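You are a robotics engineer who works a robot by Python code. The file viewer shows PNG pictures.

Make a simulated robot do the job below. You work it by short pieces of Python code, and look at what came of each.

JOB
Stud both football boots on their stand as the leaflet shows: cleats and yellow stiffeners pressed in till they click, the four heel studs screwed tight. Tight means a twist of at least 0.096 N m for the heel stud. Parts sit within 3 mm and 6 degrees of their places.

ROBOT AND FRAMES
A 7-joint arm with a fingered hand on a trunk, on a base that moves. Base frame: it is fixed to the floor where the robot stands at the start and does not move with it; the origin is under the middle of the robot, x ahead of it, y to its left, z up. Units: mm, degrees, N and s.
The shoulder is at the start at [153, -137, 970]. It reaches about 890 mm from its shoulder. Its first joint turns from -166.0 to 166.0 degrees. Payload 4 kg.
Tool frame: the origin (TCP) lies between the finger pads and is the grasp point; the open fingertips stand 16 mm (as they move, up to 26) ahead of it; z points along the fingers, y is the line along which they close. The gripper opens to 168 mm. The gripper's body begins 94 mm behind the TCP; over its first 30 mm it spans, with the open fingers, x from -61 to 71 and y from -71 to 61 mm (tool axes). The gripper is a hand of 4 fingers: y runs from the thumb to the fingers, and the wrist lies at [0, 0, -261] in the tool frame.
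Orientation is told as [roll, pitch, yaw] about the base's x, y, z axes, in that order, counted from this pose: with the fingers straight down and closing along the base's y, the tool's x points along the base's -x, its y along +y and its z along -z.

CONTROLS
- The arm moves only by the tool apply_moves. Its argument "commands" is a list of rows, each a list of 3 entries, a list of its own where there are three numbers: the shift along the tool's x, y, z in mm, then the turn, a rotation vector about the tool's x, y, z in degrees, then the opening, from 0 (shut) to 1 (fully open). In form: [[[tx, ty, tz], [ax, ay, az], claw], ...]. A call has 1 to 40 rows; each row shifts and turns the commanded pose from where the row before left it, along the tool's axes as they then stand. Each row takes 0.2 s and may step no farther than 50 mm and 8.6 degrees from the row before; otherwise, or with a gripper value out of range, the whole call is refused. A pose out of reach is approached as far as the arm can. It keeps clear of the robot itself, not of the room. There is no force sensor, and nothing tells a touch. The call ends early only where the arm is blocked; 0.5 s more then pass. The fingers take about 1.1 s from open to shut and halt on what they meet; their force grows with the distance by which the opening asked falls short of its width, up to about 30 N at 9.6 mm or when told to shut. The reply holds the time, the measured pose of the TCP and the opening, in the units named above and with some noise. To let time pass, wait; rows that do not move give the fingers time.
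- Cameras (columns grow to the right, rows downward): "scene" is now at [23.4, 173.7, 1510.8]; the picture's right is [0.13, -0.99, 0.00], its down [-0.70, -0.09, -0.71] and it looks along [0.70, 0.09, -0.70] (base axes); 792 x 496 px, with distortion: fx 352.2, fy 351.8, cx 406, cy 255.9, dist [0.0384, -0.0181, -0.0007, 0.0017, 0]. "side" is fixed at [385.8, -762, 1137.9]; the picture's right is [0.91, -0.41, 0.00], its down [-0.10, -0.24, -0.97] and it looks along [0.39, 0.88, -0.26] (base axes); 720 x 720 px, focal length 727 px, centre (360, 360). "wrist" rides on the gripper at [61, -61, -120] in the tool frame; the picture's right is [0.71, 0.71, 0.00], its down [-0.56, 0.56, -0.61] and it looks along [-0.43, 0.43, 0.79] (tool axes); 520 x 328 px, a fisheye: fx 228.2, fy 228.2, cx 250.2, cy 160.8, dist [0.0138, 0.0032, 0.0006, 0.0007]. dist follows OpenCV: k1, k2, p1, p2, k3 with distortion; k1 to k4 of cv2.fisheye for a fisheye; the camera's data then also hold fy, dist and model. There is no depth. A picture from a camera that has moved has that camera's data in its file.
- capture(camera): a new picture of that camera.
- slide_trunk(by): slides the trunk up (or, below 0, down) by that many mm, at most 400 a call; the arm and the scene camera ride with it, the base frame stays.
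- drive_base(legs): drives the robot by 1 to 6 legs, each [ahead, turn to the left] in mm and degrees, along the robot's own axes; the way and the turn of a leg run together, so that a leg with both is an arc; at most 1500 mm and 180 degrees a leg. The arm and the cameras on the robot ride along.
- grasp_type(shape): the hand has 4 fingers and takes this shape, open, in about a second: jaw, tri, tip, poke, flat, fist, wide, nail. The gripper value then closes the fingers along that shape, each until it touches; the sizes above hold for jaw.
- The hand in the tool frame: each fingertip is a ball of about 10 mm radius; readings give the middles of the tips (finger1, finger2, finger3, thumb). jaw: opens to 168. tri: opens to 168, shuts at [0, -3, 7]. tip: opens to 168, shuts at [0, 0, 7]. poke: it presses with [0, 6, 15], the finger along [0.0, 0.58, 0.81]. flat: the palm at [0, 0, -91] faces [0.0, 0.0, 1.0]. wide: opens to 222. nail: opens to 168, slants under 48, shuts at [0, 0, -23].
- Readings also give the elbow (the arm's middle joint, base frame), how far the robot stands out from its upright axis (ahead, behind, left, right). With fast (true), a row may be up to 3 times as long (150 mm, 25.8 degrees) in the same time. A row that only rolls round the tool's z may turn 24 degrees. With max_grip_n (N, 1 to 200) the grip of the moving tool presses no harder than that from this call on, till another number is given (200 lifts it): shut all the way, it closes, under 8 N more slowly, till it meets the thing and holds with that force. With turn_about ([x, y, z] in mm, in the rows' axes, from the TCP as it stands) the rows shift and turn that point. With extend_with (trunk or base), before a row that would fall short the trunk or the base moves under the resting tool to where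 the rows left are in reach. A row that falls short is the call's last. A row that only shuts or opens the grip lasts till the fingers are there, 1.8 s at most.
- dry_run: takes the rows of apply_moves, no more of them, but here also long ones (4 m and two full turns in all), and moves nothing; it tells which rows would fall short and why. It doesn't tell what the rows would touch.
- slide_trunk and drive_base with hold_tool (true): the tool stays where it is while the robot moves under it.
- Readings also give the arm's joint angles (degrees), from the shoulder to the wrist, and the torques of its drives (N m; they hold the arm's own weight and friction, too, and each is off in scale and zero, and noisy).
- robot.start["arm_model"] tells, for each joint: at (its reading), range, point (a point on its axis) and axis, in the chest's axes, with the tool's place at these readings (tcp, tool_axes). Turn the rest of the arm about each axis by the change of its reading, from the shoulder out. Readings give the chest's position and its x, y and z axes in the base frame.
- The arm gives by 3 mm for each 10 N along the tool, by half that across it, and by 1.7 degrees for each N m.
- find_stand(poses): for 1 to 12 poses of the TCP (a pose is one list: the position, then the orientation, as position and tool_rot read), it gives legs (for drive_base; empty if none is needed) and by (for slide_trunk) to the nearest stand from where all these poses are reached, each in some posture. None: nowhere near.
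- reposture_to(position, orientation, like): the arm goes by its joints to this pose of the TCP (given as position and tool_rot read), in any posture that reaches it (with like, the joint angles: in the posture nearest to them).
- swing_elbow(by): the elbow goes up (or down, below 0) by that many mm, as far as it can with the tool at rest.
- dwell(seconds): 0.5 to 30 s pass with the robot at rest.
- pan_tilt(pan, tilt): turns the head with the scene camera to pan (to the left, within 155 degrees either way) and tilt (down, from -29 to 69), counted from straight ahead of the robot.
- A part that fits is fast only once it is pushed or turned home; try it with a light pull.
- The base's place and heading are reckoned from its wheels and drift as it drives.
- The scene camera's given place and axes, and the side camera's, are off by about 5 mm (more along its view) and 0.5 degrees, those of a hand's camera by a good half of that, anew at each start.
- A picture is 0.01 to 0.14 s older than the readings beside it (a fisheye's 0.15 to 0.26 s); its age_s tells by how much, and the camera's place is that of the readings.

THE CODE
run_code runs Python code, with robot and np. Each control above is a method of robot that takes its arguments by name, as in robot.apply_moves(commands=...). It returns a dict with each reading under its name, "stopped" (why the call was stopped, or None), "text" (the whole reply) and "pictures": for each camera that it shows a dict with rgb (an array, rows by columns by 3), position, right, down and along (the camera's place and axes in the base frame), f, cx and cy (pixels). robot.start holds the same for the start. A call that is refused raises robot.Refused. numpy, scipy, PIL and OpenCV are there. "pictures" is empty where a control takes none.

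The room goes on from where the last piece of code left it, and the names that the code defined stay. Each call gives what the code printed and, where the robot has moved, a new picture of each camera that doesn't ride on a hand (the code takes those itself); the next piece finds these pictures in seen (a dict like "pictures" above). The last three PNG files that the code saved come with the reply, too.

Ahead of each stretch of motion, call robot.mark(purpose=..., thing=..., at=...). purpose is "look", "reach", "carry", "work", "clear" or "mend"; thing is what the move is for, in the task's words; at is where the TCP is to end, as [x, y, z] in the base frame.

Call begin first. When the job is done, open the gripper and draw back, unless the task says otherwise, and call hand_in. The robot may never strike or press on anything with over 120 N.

Request:
begin()

```text
The code runs in /workdir/runs/start0.
time_s: 0.0
position: [428.1, -257.4, 1085.3]
tool_rot: [-0.1, 0.0, 0.0]
finger_gap: 167.9
shape: jaw
fingertips: [[92.5, 0.2, 6.7], [0.2, 93.3, 7.3], [-92.4, -0.3, 7.4], [0.2, -93.3, 7.8]]
joint angles: [55.8, -19.9, 1.4, 88.6, -59.0, 90.0, -66.9]
joint torques: [-0.38, -0.56, -9.09, -5.09, 0.04, -0.01, 0.04]
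elbow: [188.3, -165.1, 1311.1]
trunk travel left (down, up): [-533.0, 57.0]
robot x, y, heading: [-1.5, -0.3, -0.2]
stands out: [533.0, 255.0, 267.0, 362.0]
chest position: [0.5, -0.0, 1048.9]
chest axes: [[1.0, 0.0, 0.0], [0.0, 1.0, 0.0], [0.0, 0.0, 1.0]]
head pan, tilt: [7.3, 44.8]
at 0 s; pictures: scene, side
```

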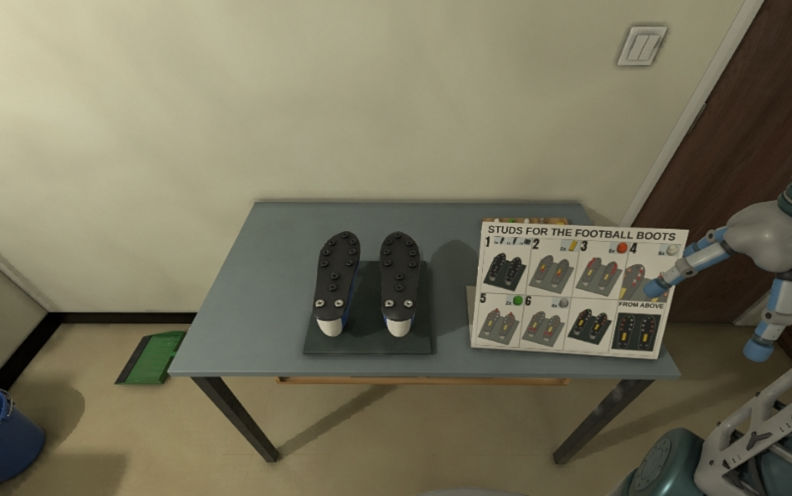

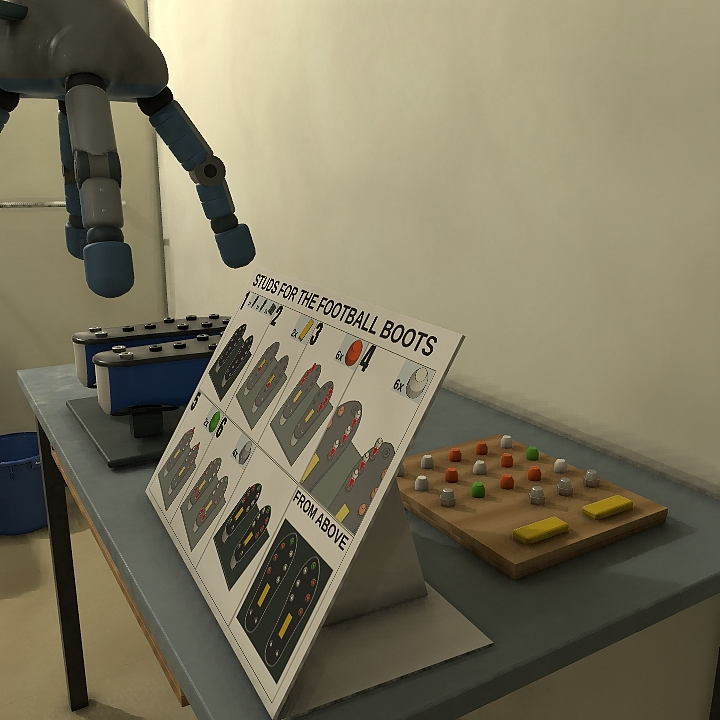

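```python
import numpy as np, cv2
from PIL import Image
s=robot.start
for k,v in s.items():
    if k not in('pictures','text'): print(k,':',v)
for k,p in s['pictures'].items():
    print(k,{a:b for a,b in p.items() if a!='rgb'})
def crop(p,x0,y0,x1,y1,sc,name):
    im=p['rgb'] if isinstance(p,dict) else p
    c=cv2.resize(im[y0:y1,x0:x1],None,fx=sc,fy=sc,interpolation=cv2.INTER_CUBIC)
    Image.fromarray(c).save(name)
crop(s['pictures']['scene'],460,205,700,370,5,'a.png')
crop(s['pictures']['side'],140,260,480,720,3,'b.png')
crop(s['pictures']['scene'],290,215,450,365,6,'c.png')
```

```text
stopped : None
time_s : 0.0
position : [428.1, -257.4, 1085.3]
tool_rot : [-0.1, 0.0, 0.0]
finger_gap : 167.9
shape : jaw
fingertips : [[92.5, 0.2, 6.7], [0.2, 93.3, 7.3], [-92.4, -0.3, 7.4], [0.2, -93.3, 7.8]]
joint angles : [55.8, -19.9, 1.4, 88.6, -59.0, 90.0, -66.9]
joint torques : [-0.38, -0.56, -9.09, -5.09, 0.04, -0.01, 0.04]
elbow : [188.3, -165.1, 1311.1]
trunk travel left (down, up) : [-533.0, 57.0]
robot x, y, heading : [-1.5, -0.3, -0.2]
stands out : [533.0, 255.0, 267.0, 362.0]
chest position : [0.5, -0.0, 1048.9]
chest axes : [[1.0, 0.0, 0.0], [0.0, 1.0, 0.0], [0.0, 0.0, 1.0]]
head pan, tilt : [7.3, 44.8]
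arm_model : {'at': [55.79, -19.88, 1.44, 88.56, -58.99, 90.0, -66.92], 'range': [[-164.0, 164.0], [-135.0, 135.0], [-84.0, 118.0], [2.0, 147.0], [-84.0, 84.0], [-115.0, 115.0], [-172.0, 172.0]], 'point': [[60.0, 0.0, -159.7], [153.3, -137.2, -79.7], [153.3, -137.2, 0.1], [187.8, -162.2, 261.4], [359.1, -286.2, 297.3], [428.0, -256.9, 297.3], [428.0, -256.9, 227.3]], 'axis': [[0.0, 0.0, -1.0], [0.0, 0.0, -1.0], [0.5865, 0.81, 0.0], [0.5865, 0.81, 0.0], [0.0, -0.0001, -1.0], [-0.392, 0.9199, -0.0001], [0.0, -0.0001, -1.0]], 'slides': [False, False, False, False, False, False, False], 'tcp': [428.0, -256.9, 36.5], 'tool_axes': [[-1.0, 0.0001, 0.0], [0.0001, 1.0, -0.0001], [0.0, -0.0001, -1.0]]}
scene {'position': array([  23.4,  173.7, 1510.8]), 'right': array([ 0.1274, -0.9918,  0.    ]), 'down': array([-0.6986, -0.0897, -0.7098]), 'along': array([ 0.704 ,  0.0905, -0.7044]), 'f': 352.2, 'cx': 406.0, 'cy': 255.9, 'fy': 351.8, 'dist': array([ 0.0384, -0.0181, -0.0007,  0.0017,  0.    ]), 'model': 'radial', 'age_s': 0.045}
wrist {'position': array([ 367.1, -318.8, 1205.5]), 'right': array([-0.7072,  0.707 , -0.0022]), 'down': array([0.5569, 0.5589, 0.6144]), 'along': array([ 0.4357,  0.4332, -0.789 ]), 'f': 228.2, 'cx': 250.2, 'cy': 160.8, 'fy': 228.2, 'dist': array([0.0138, 0.0032, 0.0006, 0.0007]), 'model': 'fisheye', 'age_s': 0.221}
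side {'position': array([ 385.8, -762. , 1137.9]), 'right': array([ 0.9133, -0.4073,  0.    ]), 'down': array([-0.1049, -0.2353, -0.9662]), 'along': array([ 0.3935,  0.8825, -0.2577]), 'f': 727.1, 'cx': 360.0, 'cy': 360.0, 'age_s': 0.116}
at 0 s; pictures: a.png, b.png, c.png
```

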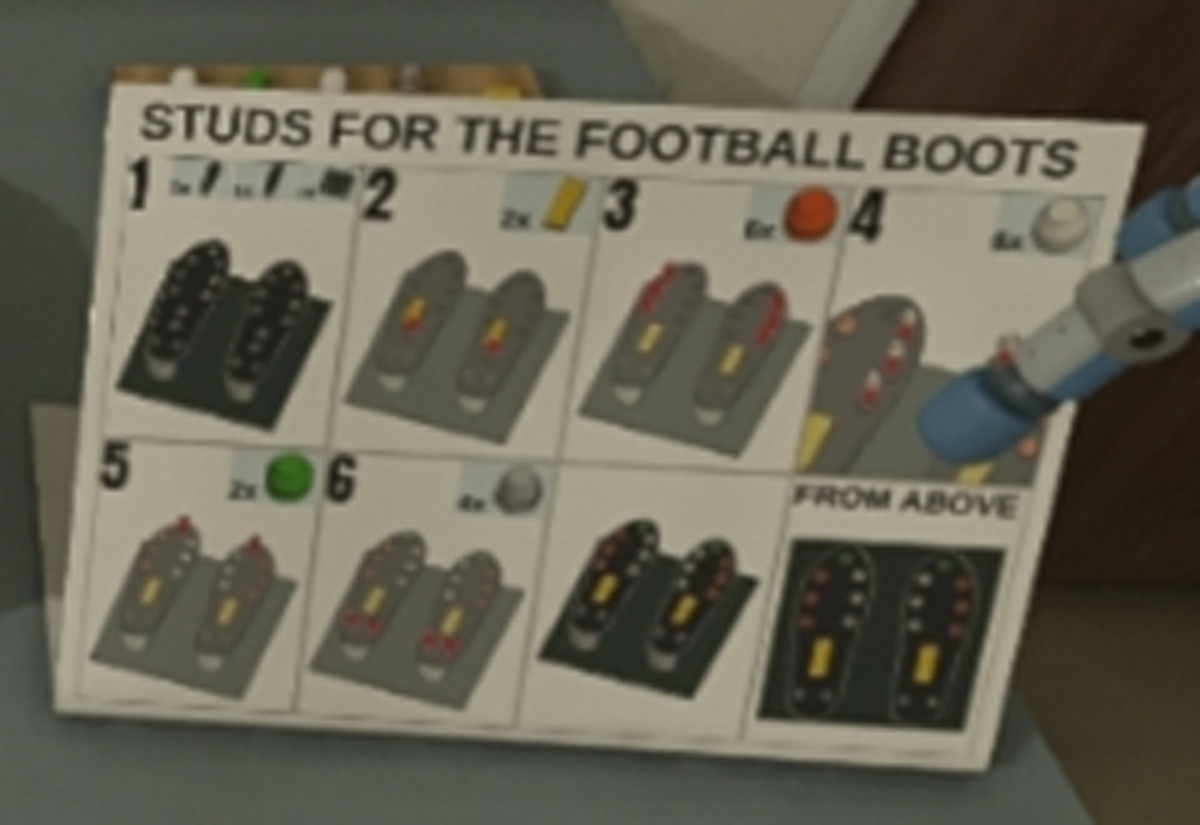

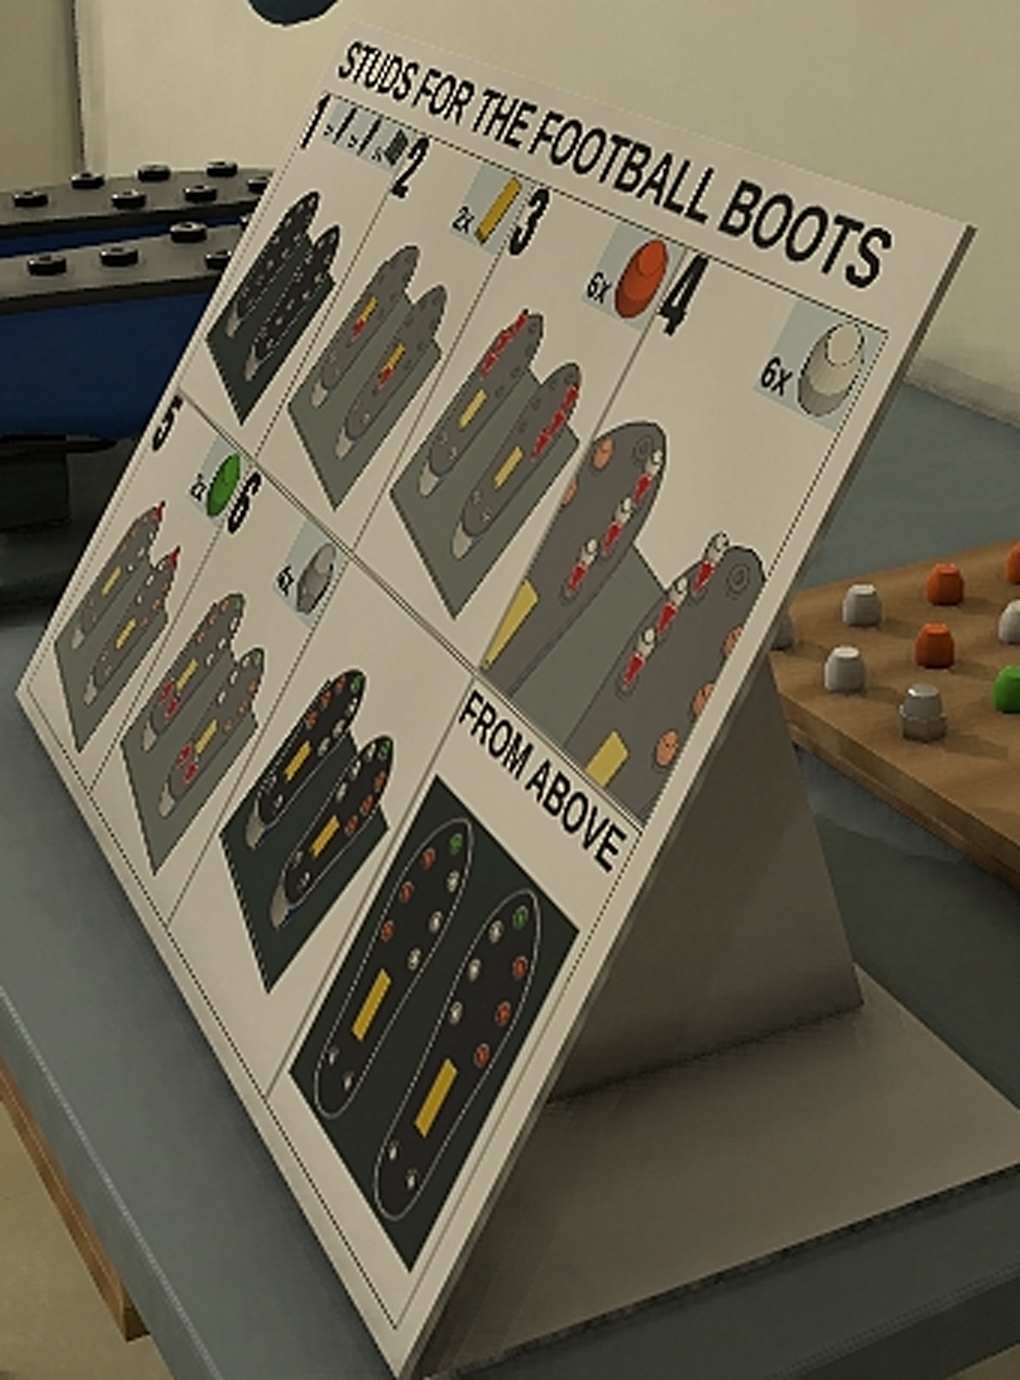

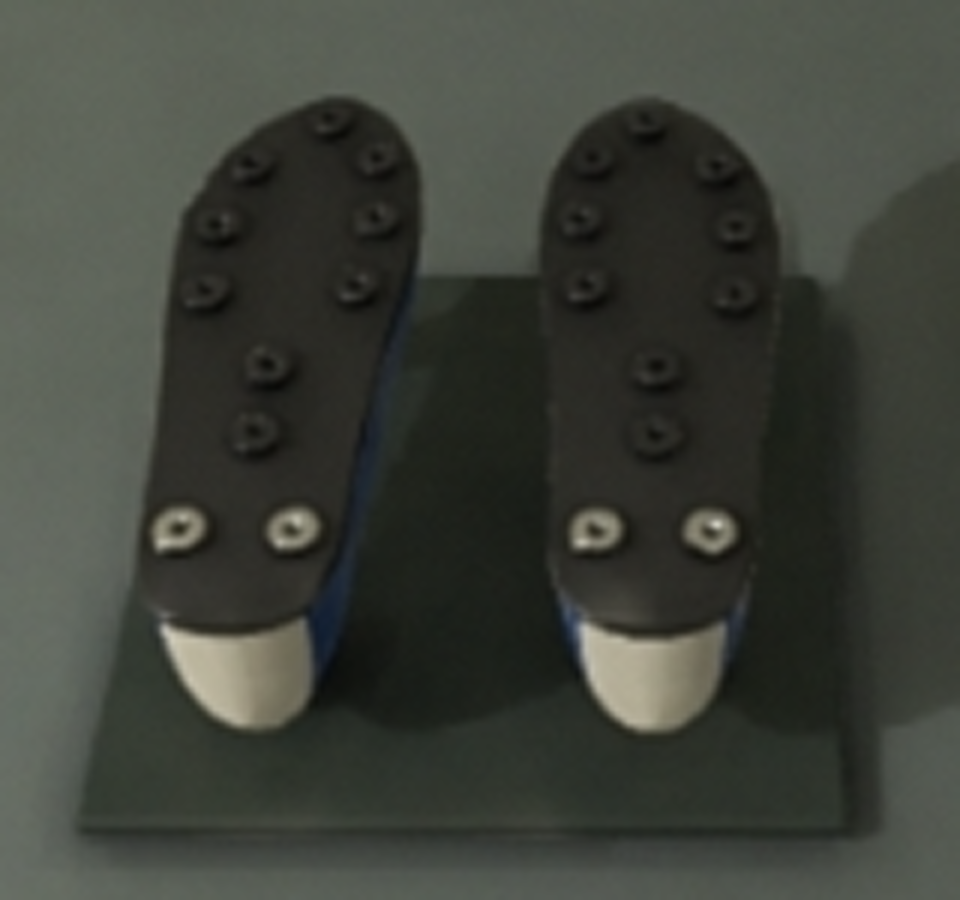

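```python
w=robot.capture(camera='wrist')['pictures']['wrist']
crop(w,0,0,520,328,3,'a.png')
crop(s['pictures']['side'],390,410,690,600,5,'b.png')
crop(s['pictures']['side'],60,295,260,480,6,'c.png')
```

```text
at 0 s; pictures: a.png, b.png, c.png
```

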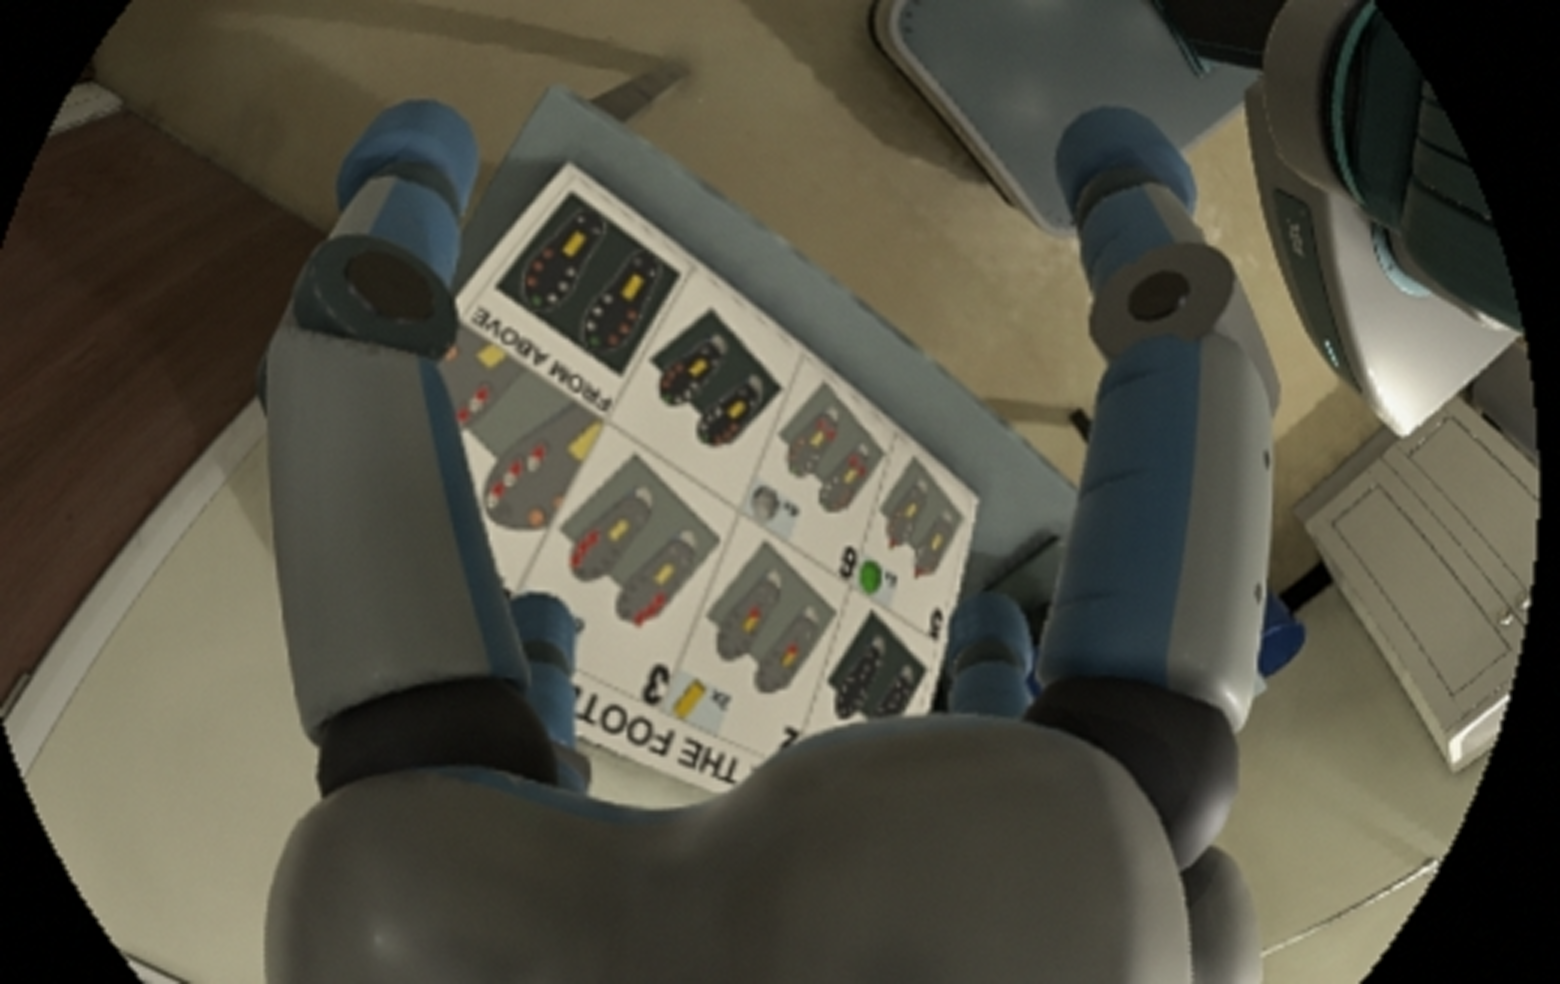

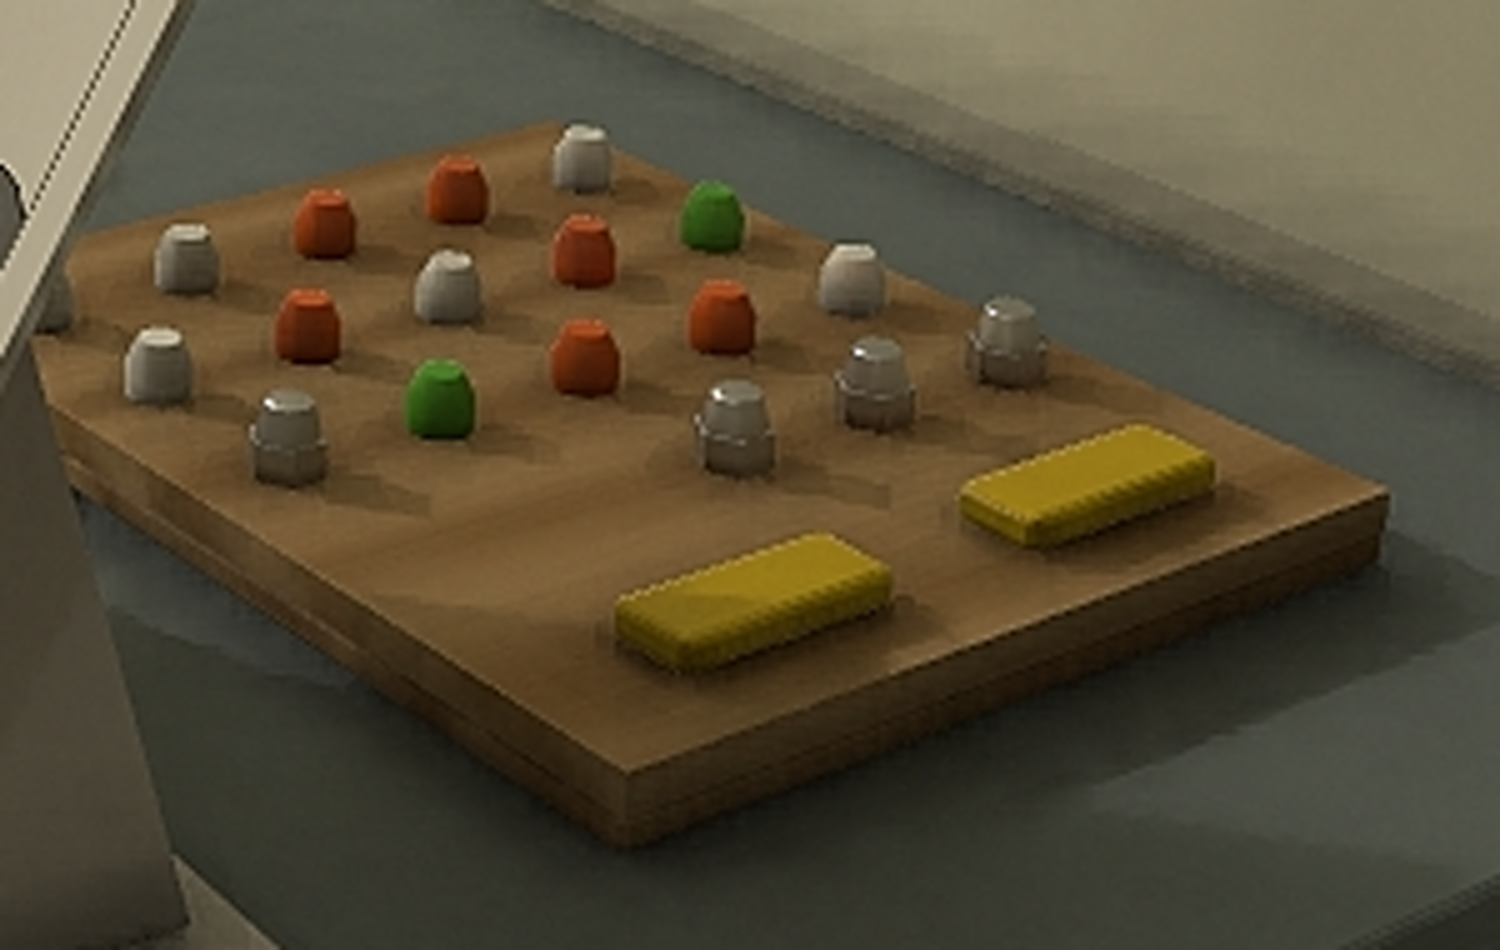

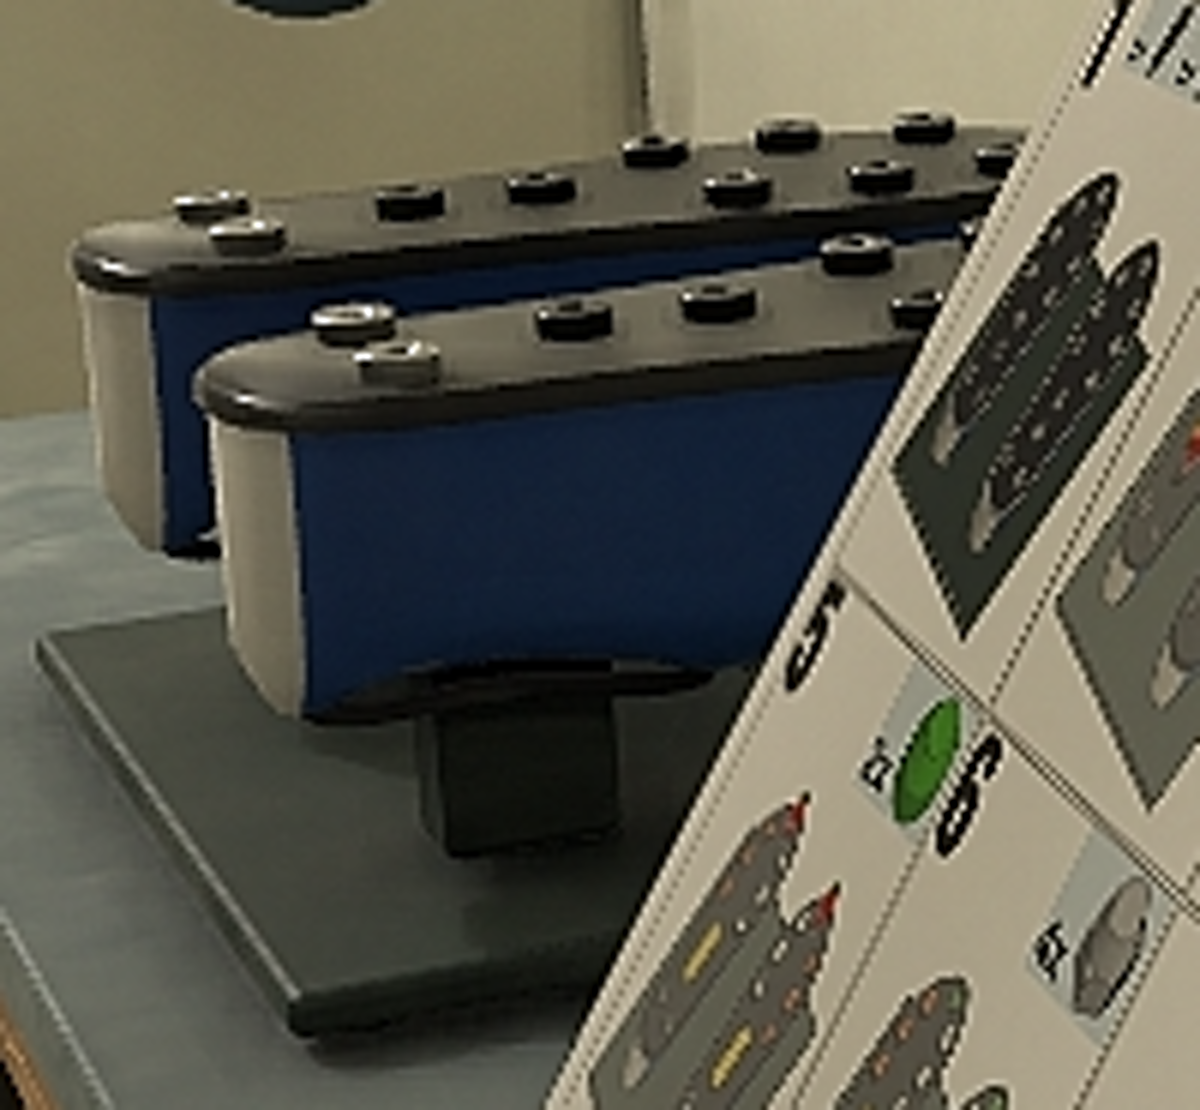

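```python
from scipy.spatial.transform import Rotation as Rot
def Kof(p): return np.array([[p['f'],0,p['cx']],[0,p.get('fy',p['f']),p['cy']],[0,0,1.]])
def Rof(p): return np.array([p['right'],p['down'],p['along']])
def rayc(p,uv):
    uv=np.array(uv,float).reshape(-1,1,2)
    m=p.get('model')
    if m=='fisheye':
        u=uv.reshape(-1,2); K=Kof(p)
        x=(u[:,0]-K[0,2])/K[0,0]; y=(u[:,1]-K[1,2])/K[1,1]
        td=np.hypot(x,y); t=td.copy(); k=p['dist']
        for i in range(12): t=td/(1+k[0]*t**2+k[1]*t**4+k[2]*t**6+k[3]*t**8)
        sc=np.sin(t)/np.maximum(td,1e-9)
        return np.c_[x*sc,y*sc,np.cos(t)]
    n=cv2.undistortPoints(uv,Kof(p),np.array(p.get('dist',np.zeros(5)),float)).reshape(-1,2)
    d=np.c_[n,np.ones(len(n))]; return d/np.linalg.norm(d,axis=1)[:,None]
def ray(p,uv):
    d=rayc(p,uv)@Rof(p); return d/np.linalg.norm(d,axis=1)[:,None]
def projc(p,c):
    K=Kof(p); c=np.array(c,float).reshape(-1,3)
    if p.get('model')=='fisheye':
        r=np.hypot(c[:,0],c[:,1]); t=np.arctan2(r,c[:,2]); k=p['dist']
        td=t*(1+k[0]*t**2+k[1]*t**4+k[2]*t**6+k[3]*t**8)
        sc=td/np.maximum(r,1e-9)
        return np.c_[K[0,0]*c[:,0]*sc+K[0,2],K[1,1]*c[:,1]*sc+K[1,2]]
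    return cv2.projectPoints(c,np.zeros(3),np.zeros(3),K,np.array(p.get('dist',np.zeros(5)),float))[0].reshape(-1,2)
def proj(p,X):
    return projc(p,(np.array(X,float).reshape(-1,3)-p['position'])@Rof(p).T)
def onz(p,uv,z):
    d=ray(p,uv); o=np.array(p['position']); return o+d*((z-o[2])/d[:,2])[:,None]
def tri(obs):
    A=np.zeros((3,3));b=np.zeros(3);L=[]
    for p,uv in obs:
        d=ray(p,uv)[0];M=np.eye(3)-np.outer(d,d);A+=M;b+=M@p['position'];L.append((M,p['position']))
    X=np.linalg.solve(A,b); return X,[round(float(np.linalg.norm(M@(X-o))),2) for M,o in L]
np.set_printoptions(precision=2,suppress=True,linewidth=160)
S0=s['pictures']['scene'];D0=s['pictures']['side'];W0=w
def cs(x,y,x0,y0,sc): return ((x+.5)/sc-.5+x0,(y+.5)/sc-.5+y0)
sc_=lambda x,y:cs(x,y,290,215,6); sd_=lambda x,y:cs(x,y,60,295,6)
pairs={'Lh1':((179,527),(210,200)),'Lh2':((293,527),(246,230)),'Rh1':((596,528),(353,315)),'Rh2':((712,530),(397,353)),
'Ls1':((254,432),(410,194)),'Ls2':((268,365),(540,180)),'Rs1':((656,434),(574,309)),'Rs2':((656,367),(717,293)),
'Lo1':((204,290),(655,145)),'Lo2':((215,225),(787,128)),'Lo3':((249,165),(924,121)),'Li1':((355,286),(737,181)),'Ri1':((585,286),(856,244)),
'stand_fr':((848,830),(298,1000)),'stand_fl':((80,826),(38,640))}
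for k,(a,b) in pairs.items(): print(k,*tri([(S0,sc_(*a)),(D0,sd_(*b))]))
sa=lambda x,y:cs(x,y,460,205,5); sb=lambda x,y:cs(x,y,140,260,3)
for k,(a,b) in {'TL':((113,85),(350,18)),'TR':((1146,125),(965,228)),'BL':((57,712),(16,692)),'BR':((985,768),(400,1378))}.items(): print(k,*tri([(S0,sa(*a)),(D0,sb(*b))]))
st=lambda x,y:cs(x,y,390,410,5)
for k,(a,b) in {'trayFL':((112,66),(555,122)),'trayFR':((530,66),(1388,492)),'w':((183,72),(583,130)),'g':((258,70),(713,187)),'w2':((333,70),(852,250)),'h':((410,68),(1008,305))}.items(): print(k,*tri([(S0,sa(*a)),(D0,st(*b))]))
print('table',tri([(S0,(168,373)),(D0,(17,371))]))
```

```text
Lh1 [463.34 419.74 897.12] [5.19, 5.19]
Lh2 [468.61 378.97 897.07] [5.15, 5.15]
Rh1 [482.2  270.2  897.82] [4.56, 4.56]
Rh2 [486.9  228.53 897.87] [4.34, 4.34]
Ls1 [511.15 405.55 897.02] [4.63, 4.63]
Ls2 [544.77 409.53 897.12] [4.65, 4.65]
Rs1 [529.41 255.11 897.75] [4.17, 4.17]
Rs2 [563.21 260.01 897.32] [4.29, 4.29]
Lo1 [581.07 446.08 896.81] [4.79, 4.79]
Lo2 [618.32 452.55 897.1 ] [4.41, 4.41]
Lo3 [656.18 448.95 896.76] [4.45, 4.45]
Li1 [591.76 386.67 896.93] [4.14, 4.14]
Ri1 [603.23 294.63 897.84] [3.76, 3.76]
stand_fr [448.55 169.98 770.4 ] [3.05, 3.05]
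stand_fl [411.32 465.46 769.43] [4.67, 4.67]
TL [ 629.8    86.67 1024.71] [3.18, 3.18]
TR [ 657.07 -333.17 1024.  ] [2.53, 2.53]
BL [480.02  76.82 763.64] [3.43, 3.43]
BR [ 508.23 -343.16  762.51] [3.62, 3.62]
trayFL [964.77  41.7  773.7 ] [3.63, 3.63]
trayFR [ 997.94 -228.82  774.55] [3.09, 3.09]
w [943.85  -0.48 789.34] [3.76, 3.76]
g [951.14 -48.07 789.39] [4.15, 4.15]
w2 [957.51 -95.66 788.99] [4.16, 4.16]
h [ 963.74 -143.78  791.54] [3.25, 3.25]
table (array([333.7 , 755.84, 753.8 ]), [3.51, 3.51])
at 0 s; pictures: none, as the robot has not moved
```

```python
tops={'w_a1':(583,130),'g_a2':(713,187),'w_a3':(852,250),'h_a4':(1008,305),
'o_b1':(458,162),'o_b2':(585,221),'o_b3':(722,288),'h_b4':(876,348),
'o_c1':(326,196),'w_c2':(450,258),'o_c3':(586,328),'h_c4':(737,391),
'w_d1':(187,232),'o_d2':(308,297),'g_d3':(441,369),
'w_e2':(158,337),'h_e3':(289,401)}
T0={}
for k,v in tops.items():
    T0[k]=onz(D0,st(*v),792 if k[0]=='h' else 789)[0]+[0,0,0];print(k,T0[k])
for v in [(618,605),(680,640),(888,570),(822,535),(963,487),(1030,516),(1213,456),(1140,425)]: print('Y',onz(D0,st(*v),779)[0])
for v in [(628,772),(1388,492),(555,122)]: print('tray',onz(D0,st(*v),771)[0])
print('table',onz(S0,[(168,373),(681,374),(254,202),(580,203)],753))
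print('legs',onz(S0,[(272,462),(560,462)],0))
wb=lambda x,y:cs(x,y,0,0,3)
for z in (100,200,300): print('base',z,onz(W0,[wb(1060,235),wb(880,40),wb(1255,110)],z))
print(robot.find_stand(poses=[[950,0,790,0,0,0],[965,-145,790,0,0,0],[930,-210,780,0,0,0],[465,420,910,0,0,0],[680,440,910,0,0,0],[487,228,910,0,0,0]]))
```

```text
w_a1 [937.39  -5.93 789.  ]
g_a2 [943.99 -53.67 789.  ]
w_a3 [ 949.64 -101.65  789.  ]
h_a4 [ 956.74 -148.96  792.  ]
o_b1 [893.84 -12.11 789.  ]
o_b2 [900.56 -59.33 789.  ]
o_b3 [ 905.98 -107.77  789.  ]
h_b4 [ 912.47 -155.82  792.  ]
o_c1 [849.91 -18.46 789.  ]
w_c2 [856.54 -65.63 789.  ]
o_c3 [ 862.52 -113.95  789.  ]
h_c4 [ 869.13 -161.67  792.  ]
w_d1 [805.83 -24.93 789.  ]
o_d2 [812.52 -71.96 789.  ]
g_d3 [ 819.08 -119.45  789.  ]
w_e2 [768.75 -77.71 789.  ]
h_e3 [ 775.42 -125.55  792.  ]
Y [ 801.69 -212.63  779.  ]
Y [ 804.44 -229.68  779.  ]
Y [ 861.84 -223.01  779.  ]
Y [ 859.34 -204.81  779.  ]
Y [ 901.84 -199.17  779.  ]
Y [ 905.66 -215.9   779.  ]
Y [ 962.79 -209.73  779.  ]
Y [ 959.34 -190.93  779.  ]
tray [ 773.68 -255.8   771.  ]
tray [ 997.89 -227.02  771.  ]
tray [962.3   41.59 771.  ]
table [[ 337.76  758.29  753.  ]
 [ 484.64 -389.28  753.  ]
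 [ 983.49  847.14  753.  ]
 [1124.24 -307.81  753.  ]]
legs [[ 363.9   731.94    0.  ]
 [ 505.54 -351.63    0.  ]]
base 100 [[ 209.44  279.54  100.  ]
 [ 240.84 -174.64  100.  ]
 [-253.7   324.94  100.  ]]
base 200 [[ 223.7   225.41  200.  ]
 [ 252.26 -187.68  200.  ]
 [-197.54  266.71  200.  ]]
base 300 [[ 237.96  171.29  300.  ]
 [ 263.68 -200.72  300.  ]
 [-141.39  208.48  300.  ]]
{'stopped': None, 'text': 'legs: [[0.0, -14.0], [309.2, 0.0], [0.0, 74.0]]\nby: 0.0', 'legs': [[0.0, -14.0], [309.2, 0.0], [0.0, 74.0]], 'by': 0.0, 'pictures': {}}
at 0 s; pictures: scene, side
```

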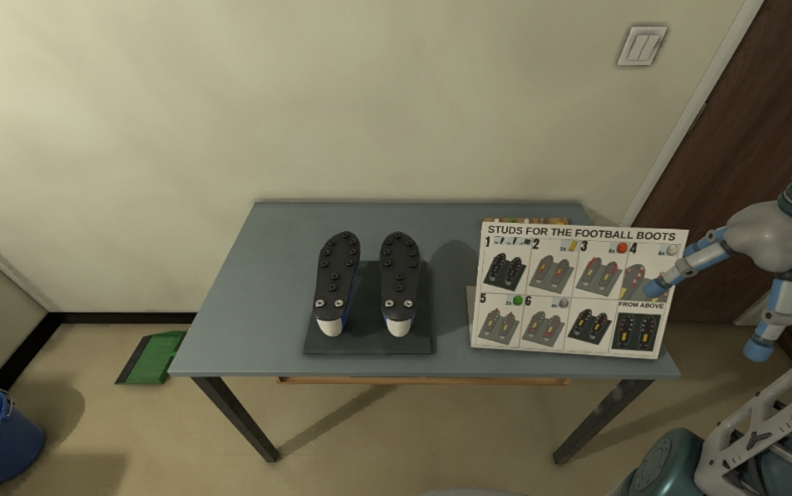

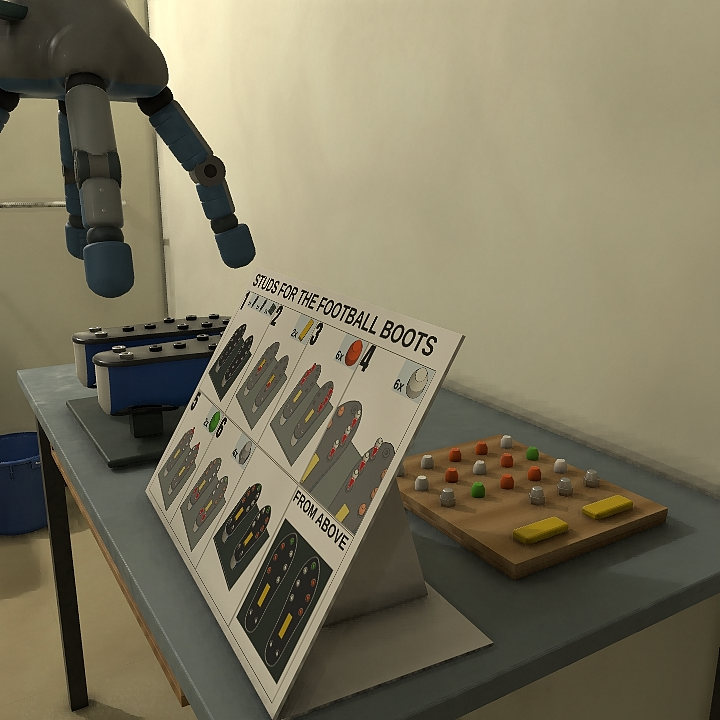

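```python
robot.mark(purpose='look',thing='room between the robot and the table',at=[428,-257,1085])
r=robot.pan_tilt(pan=-55,tilt=65)
print(r['text'])
```

```text
time_s: 1.7
position: [428.1, -257.4, 1085.3]
tool_rot: [-0.1, 0.0, 0.0]
finger_gap: 167.9
shape: jaw
fingertips: [[92.5, 0.2, 6.7], [0.2, 93.3, 7.3], [-92.4, -0.3, 7.4], [0.2, -93.3, 7.8]]
joint angles: [55.8, -19.9, 1.4, 88.6, -59.0, 90.0, -66.9]
joint torques: [-0.26, -0.62, -8.96, -5.07, 0.03, 0.01, 0.05]
elbow: [188.3, -165.1, 1311.1]
trunk travel left (down, up): [-533.0, 57.0]
robot x, y, heading: [-1.5, -0.3, -0.2]
stands out: [533.0, 255.0, 267.0, 362.0]
chest position: [0.5, -0.0, 1048.9]
chest axes: [[1.0, 0.0, 0.0], [0.0, 1.0, 0.0001], [0.0, -0.0001, 1.0]]
head pan, tilt: [-55.0, 65.0]
at 2 s; pictures: scene, side
```

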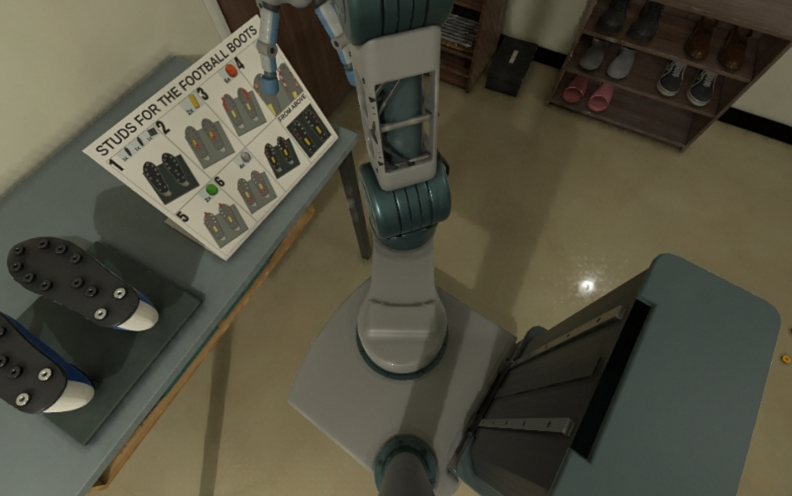

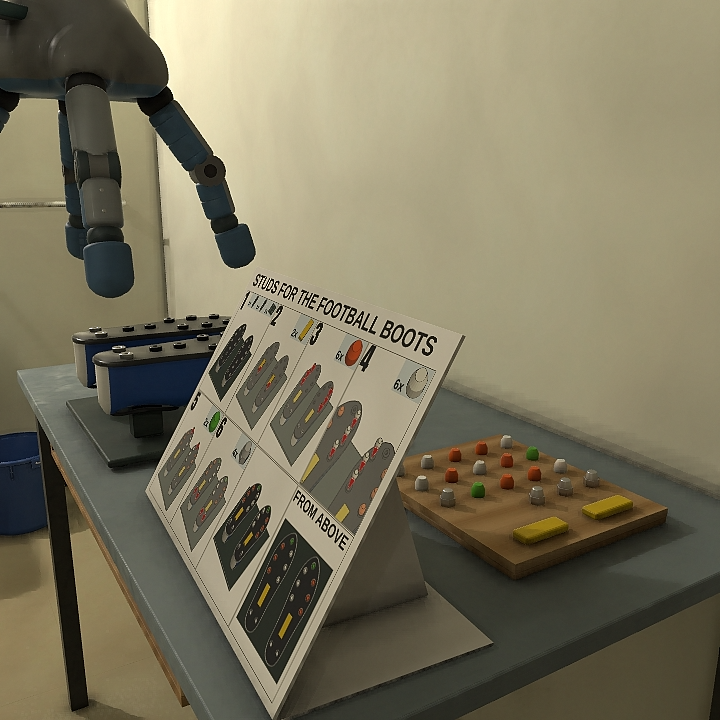

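```python
S1=seen['scene']
print({a:b for a,b in S1.items() if a!='rgb'})
for z in (800,850,880): print(z,onz(S1,[(289,401),(310,350),(340,305),(372,278),(375,478),(440,288),(515,338)],z).round(0).tolist())
AM=s['arm_model']
print(proj(S1,[[60,0,889],[60,0,850],[153,-137,969],[153,-137,1049],[188,-162,1311]]))
crop(S1,270,130,570,496,3,'a.png')
crop(W0,380,0,520,200,6,'b.png')
def FK(q,chest=(0,0,0),head=0):
    R=np.eye(3);t=np.zeros(3);pts=[];axs=[]
    for i in range(7):
        p=R@np.array(AM['point'][i])+t;a=R@np.array(AM['axis'][i]);a/=np.linalg.norm(a)
        pts.append(p);axs.append(a)
        Ri=Rot.from_rotvec(a*np.radians(q[i]-AM['at'][i])).as_matrix()
        t=Ri@(t-p)+p;R=Ri@R
    H=Rot.from_euler('z',head,degrees=True).as_matrix()
    tcp=R@np.array(AM['tcp'])+t;Rt=R@np.array(AM['tool_axes']).T
    return H@tcp+chest,H@Rt,np.array(pts)@H.T+chest,np.array(axs)@H.T
print(FK(s['joint angles'],np.array(s['chest position'])))
```

```text
{'position': array([ -24.2,  112. , 1484.8]), 'right': array([-0.82, -0.57,  0.  ]), 'down': array([-0.52,  0.74, -0.42]), 'along': array([ 0.24, -0.35, -0.91]), 'f': 352.2, 'cx': 406.0, 'cy': 255.9, 'fy': 351.8, 'dist': array([ 0.04, -0.02, -0.  ,  0.  ,  0.  ]), 'model': 'radial', 'age_s': 0.016}
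800 [[166.0, 205.0, 800.0], [196.0, 117.0, 800.0], [206.0, 16.0, 800.0], [188.0, -68.0, 800.0], [-30.0, 210.0, 800.0], [60.0, -130.0, 800.0], [-113.0, -127.0, 800.0]]
850 [[153.0, 198.0, 850.0], [180.0, 116.0, 850.0], [189.0, 23.0, 850.0], [173.0, -55.0, 850.0], [-30.0, 203.0, 850.0], [54.0, -113.0, 850.0], [-106.0, -110.0, 850.0]]
880 [[144.0, 194.0, 880.0], [170.0, 116.0, 880.0], [179.0, 27.0, 880.0], [163.0, -47.0, 880.0], [-29.0, 198.0, 880.0], [50.0, -102.0, 880.0], [-102.0, -99.0, 880.0]]
[[403.23 329.59]
 [403.39 334.66]
 [404.6  221.38]
 [404.41 193.8 ]
 [386.66 -26.98]]
(array([ 428.34, -256.75, 1085.43]), array([[-1.,  0.,  0.],
       [ 0.,  1., -0.],
       [-0., -0., -1.]]), array([[  60.5 ,    0.  ,  889.2 ],
       [ 153.78, -137.22,  969.2 ],
       [ 153.78, -137.22, 1049.  ],
       [ 188.13, -162.1 , 1310.33],
       [ 359.45, -286.07, 1346.23],
       [ 428.34, -256.75, 1346.23],
       [ 428.34, -256.75, 1276.23]]), array([[ 0.  ,  0.  , -1.  ],
       [ 0.  ,  0.  , -1.  ],
       [ 0.59,  0.81,  0.  ],
       [ 0.59,  0.81,  0.  ],
       [ 0.  , -0.  , -1.  ],
       [-0.39,  0.92, -0.  ],
       [ 0.  , -0.  , -1.  ]]))
at 2 s; pictures: a.png, b.png
```

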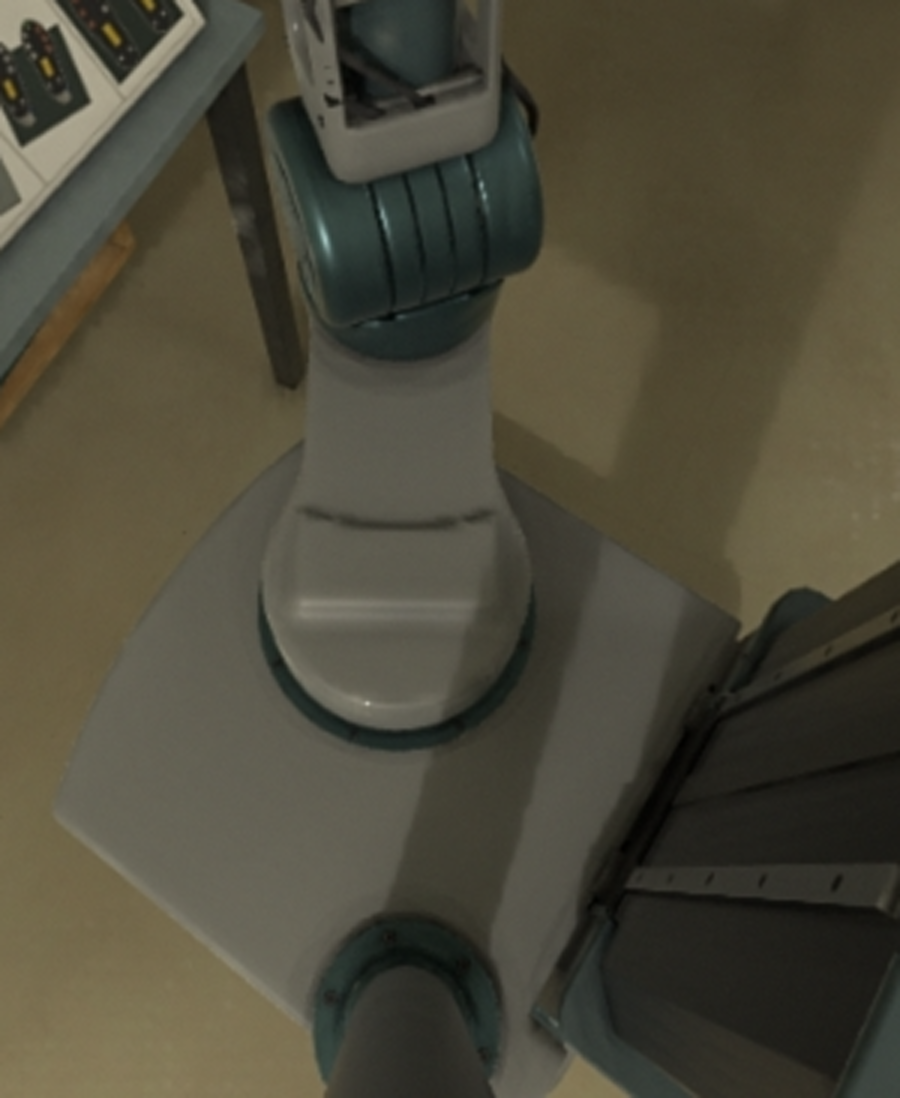

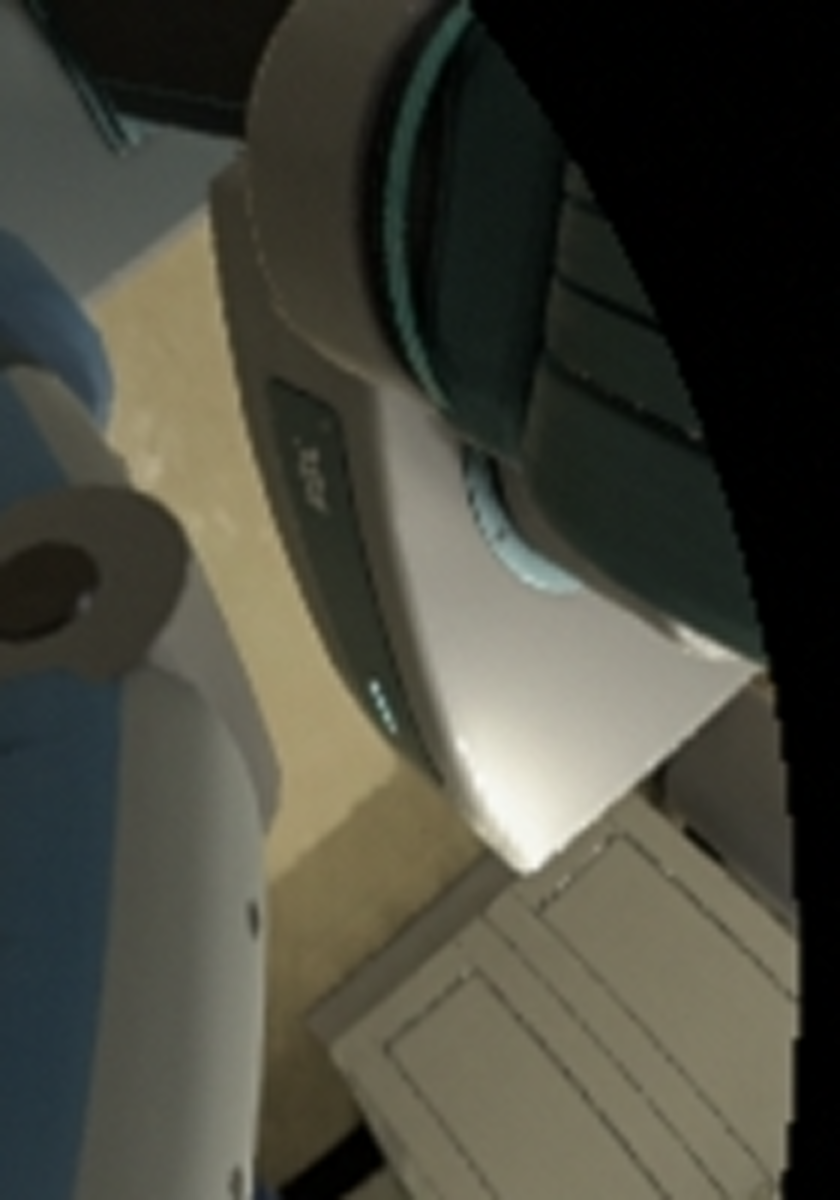

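```python
print('corner top',tri([(S1,(289,401)),(W0,cs(527,872,380,0,6))]))
print('support',onz(D0,[(427,594),(493,643),(424,581)],757))
robot.mark(purpose='reach',thing='yellow stiffener',at=[693,-257,1140])
r=robot.slide_trunk(by=55)
r=robot.drive_base(legs=[[265,0]])
print(r['text'])
r=robot.pan_tilt(pan=0,tilt=58)
W1=robot.capture(camera='wrist')['pictures']['wrist']
crop(W1,0,0,520,328,3,'a.png')
print(r['text'])
```

```text
corner top (array([143.94, 193.91, 879.83]), [0.34, 0.34])
support [[ 683.14 -246.74  757.  ]
 [ 698.17 -331.42  757.  ]
 [ 691.15 -226.52  757.  ]]
time_s: 5.0
position: [696.1, -262.0, 1141.2]
tool_rot: [0.2, 0.1, -0.4]
finger_gap: 167.9
shape: jaw
fingertips: [[92.5, 0.2, 6.7], [0.2, 93.3, 7.3], [-92.4, -0.3, 7.4], [0.2, -93.3, 7.8]]
joint angles: [56.3, -20.6, 1.8, 88.3, -59.5, 90.0, -66.2]
joint torques: [-0.29, -0.88, -8.99, -4.82, -0.05, -0.13, 0.06]
elbow: [459.0, -166.2, 1369.6]
trunk travel left (down, up): [-589.0, 1.0]
robot x, y, heading: [267.6, -1.5, -0.5]
stands out: [532.0, 255.0, 267.0, 362.0]
chest position: [270.5, -2.5, 1105.3]
chest axes: [[1.0, -0.0071, 0.0005], [0.0071, 1.0, 0.0], [-0.0005, 0.0, 1.0]]
head pan, tilt: [-55.0, 65.0]
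time_s: 6.6
position: [696.5, -261.8, 1141.0]
tool_rot: [0.2, 0.1, -0.4]
finger_gap: 167.9
shape: jaw
fingertips: [[92.5, 0.2, 6.7], [0.2, 93.3, 7.3], [-92.4, -0.3, 7.4], [0.2, -93.3, 7.8]]
joint angles: [56.3, -20.6, 1.8, 88.3, -59.5, 90.0, -66.2]
joint torques: [-0.44, -0.65, -8.99, -5.08, 0.03, -0.01, 0.03]
elbow: [459.0, -166.2, 1369.6]
trunk travel left (down, up): [-589.0, 1.0]
robot x, y, heading: [267.2, -1.5, -0.5]
stands out: [533.0, 255.0, 267.0, 362.0]
chest position: [270.7, -2.6, 1105.3]
chest axes: [[1.0, -0.0067, 0.0], [0.0067, 1.0, 0.0001], [0.0, -0.0001, 1.0]]
head pan, tilt: [0.1, 58.0]
at 7 s; pictures: scene, side, a.png
```

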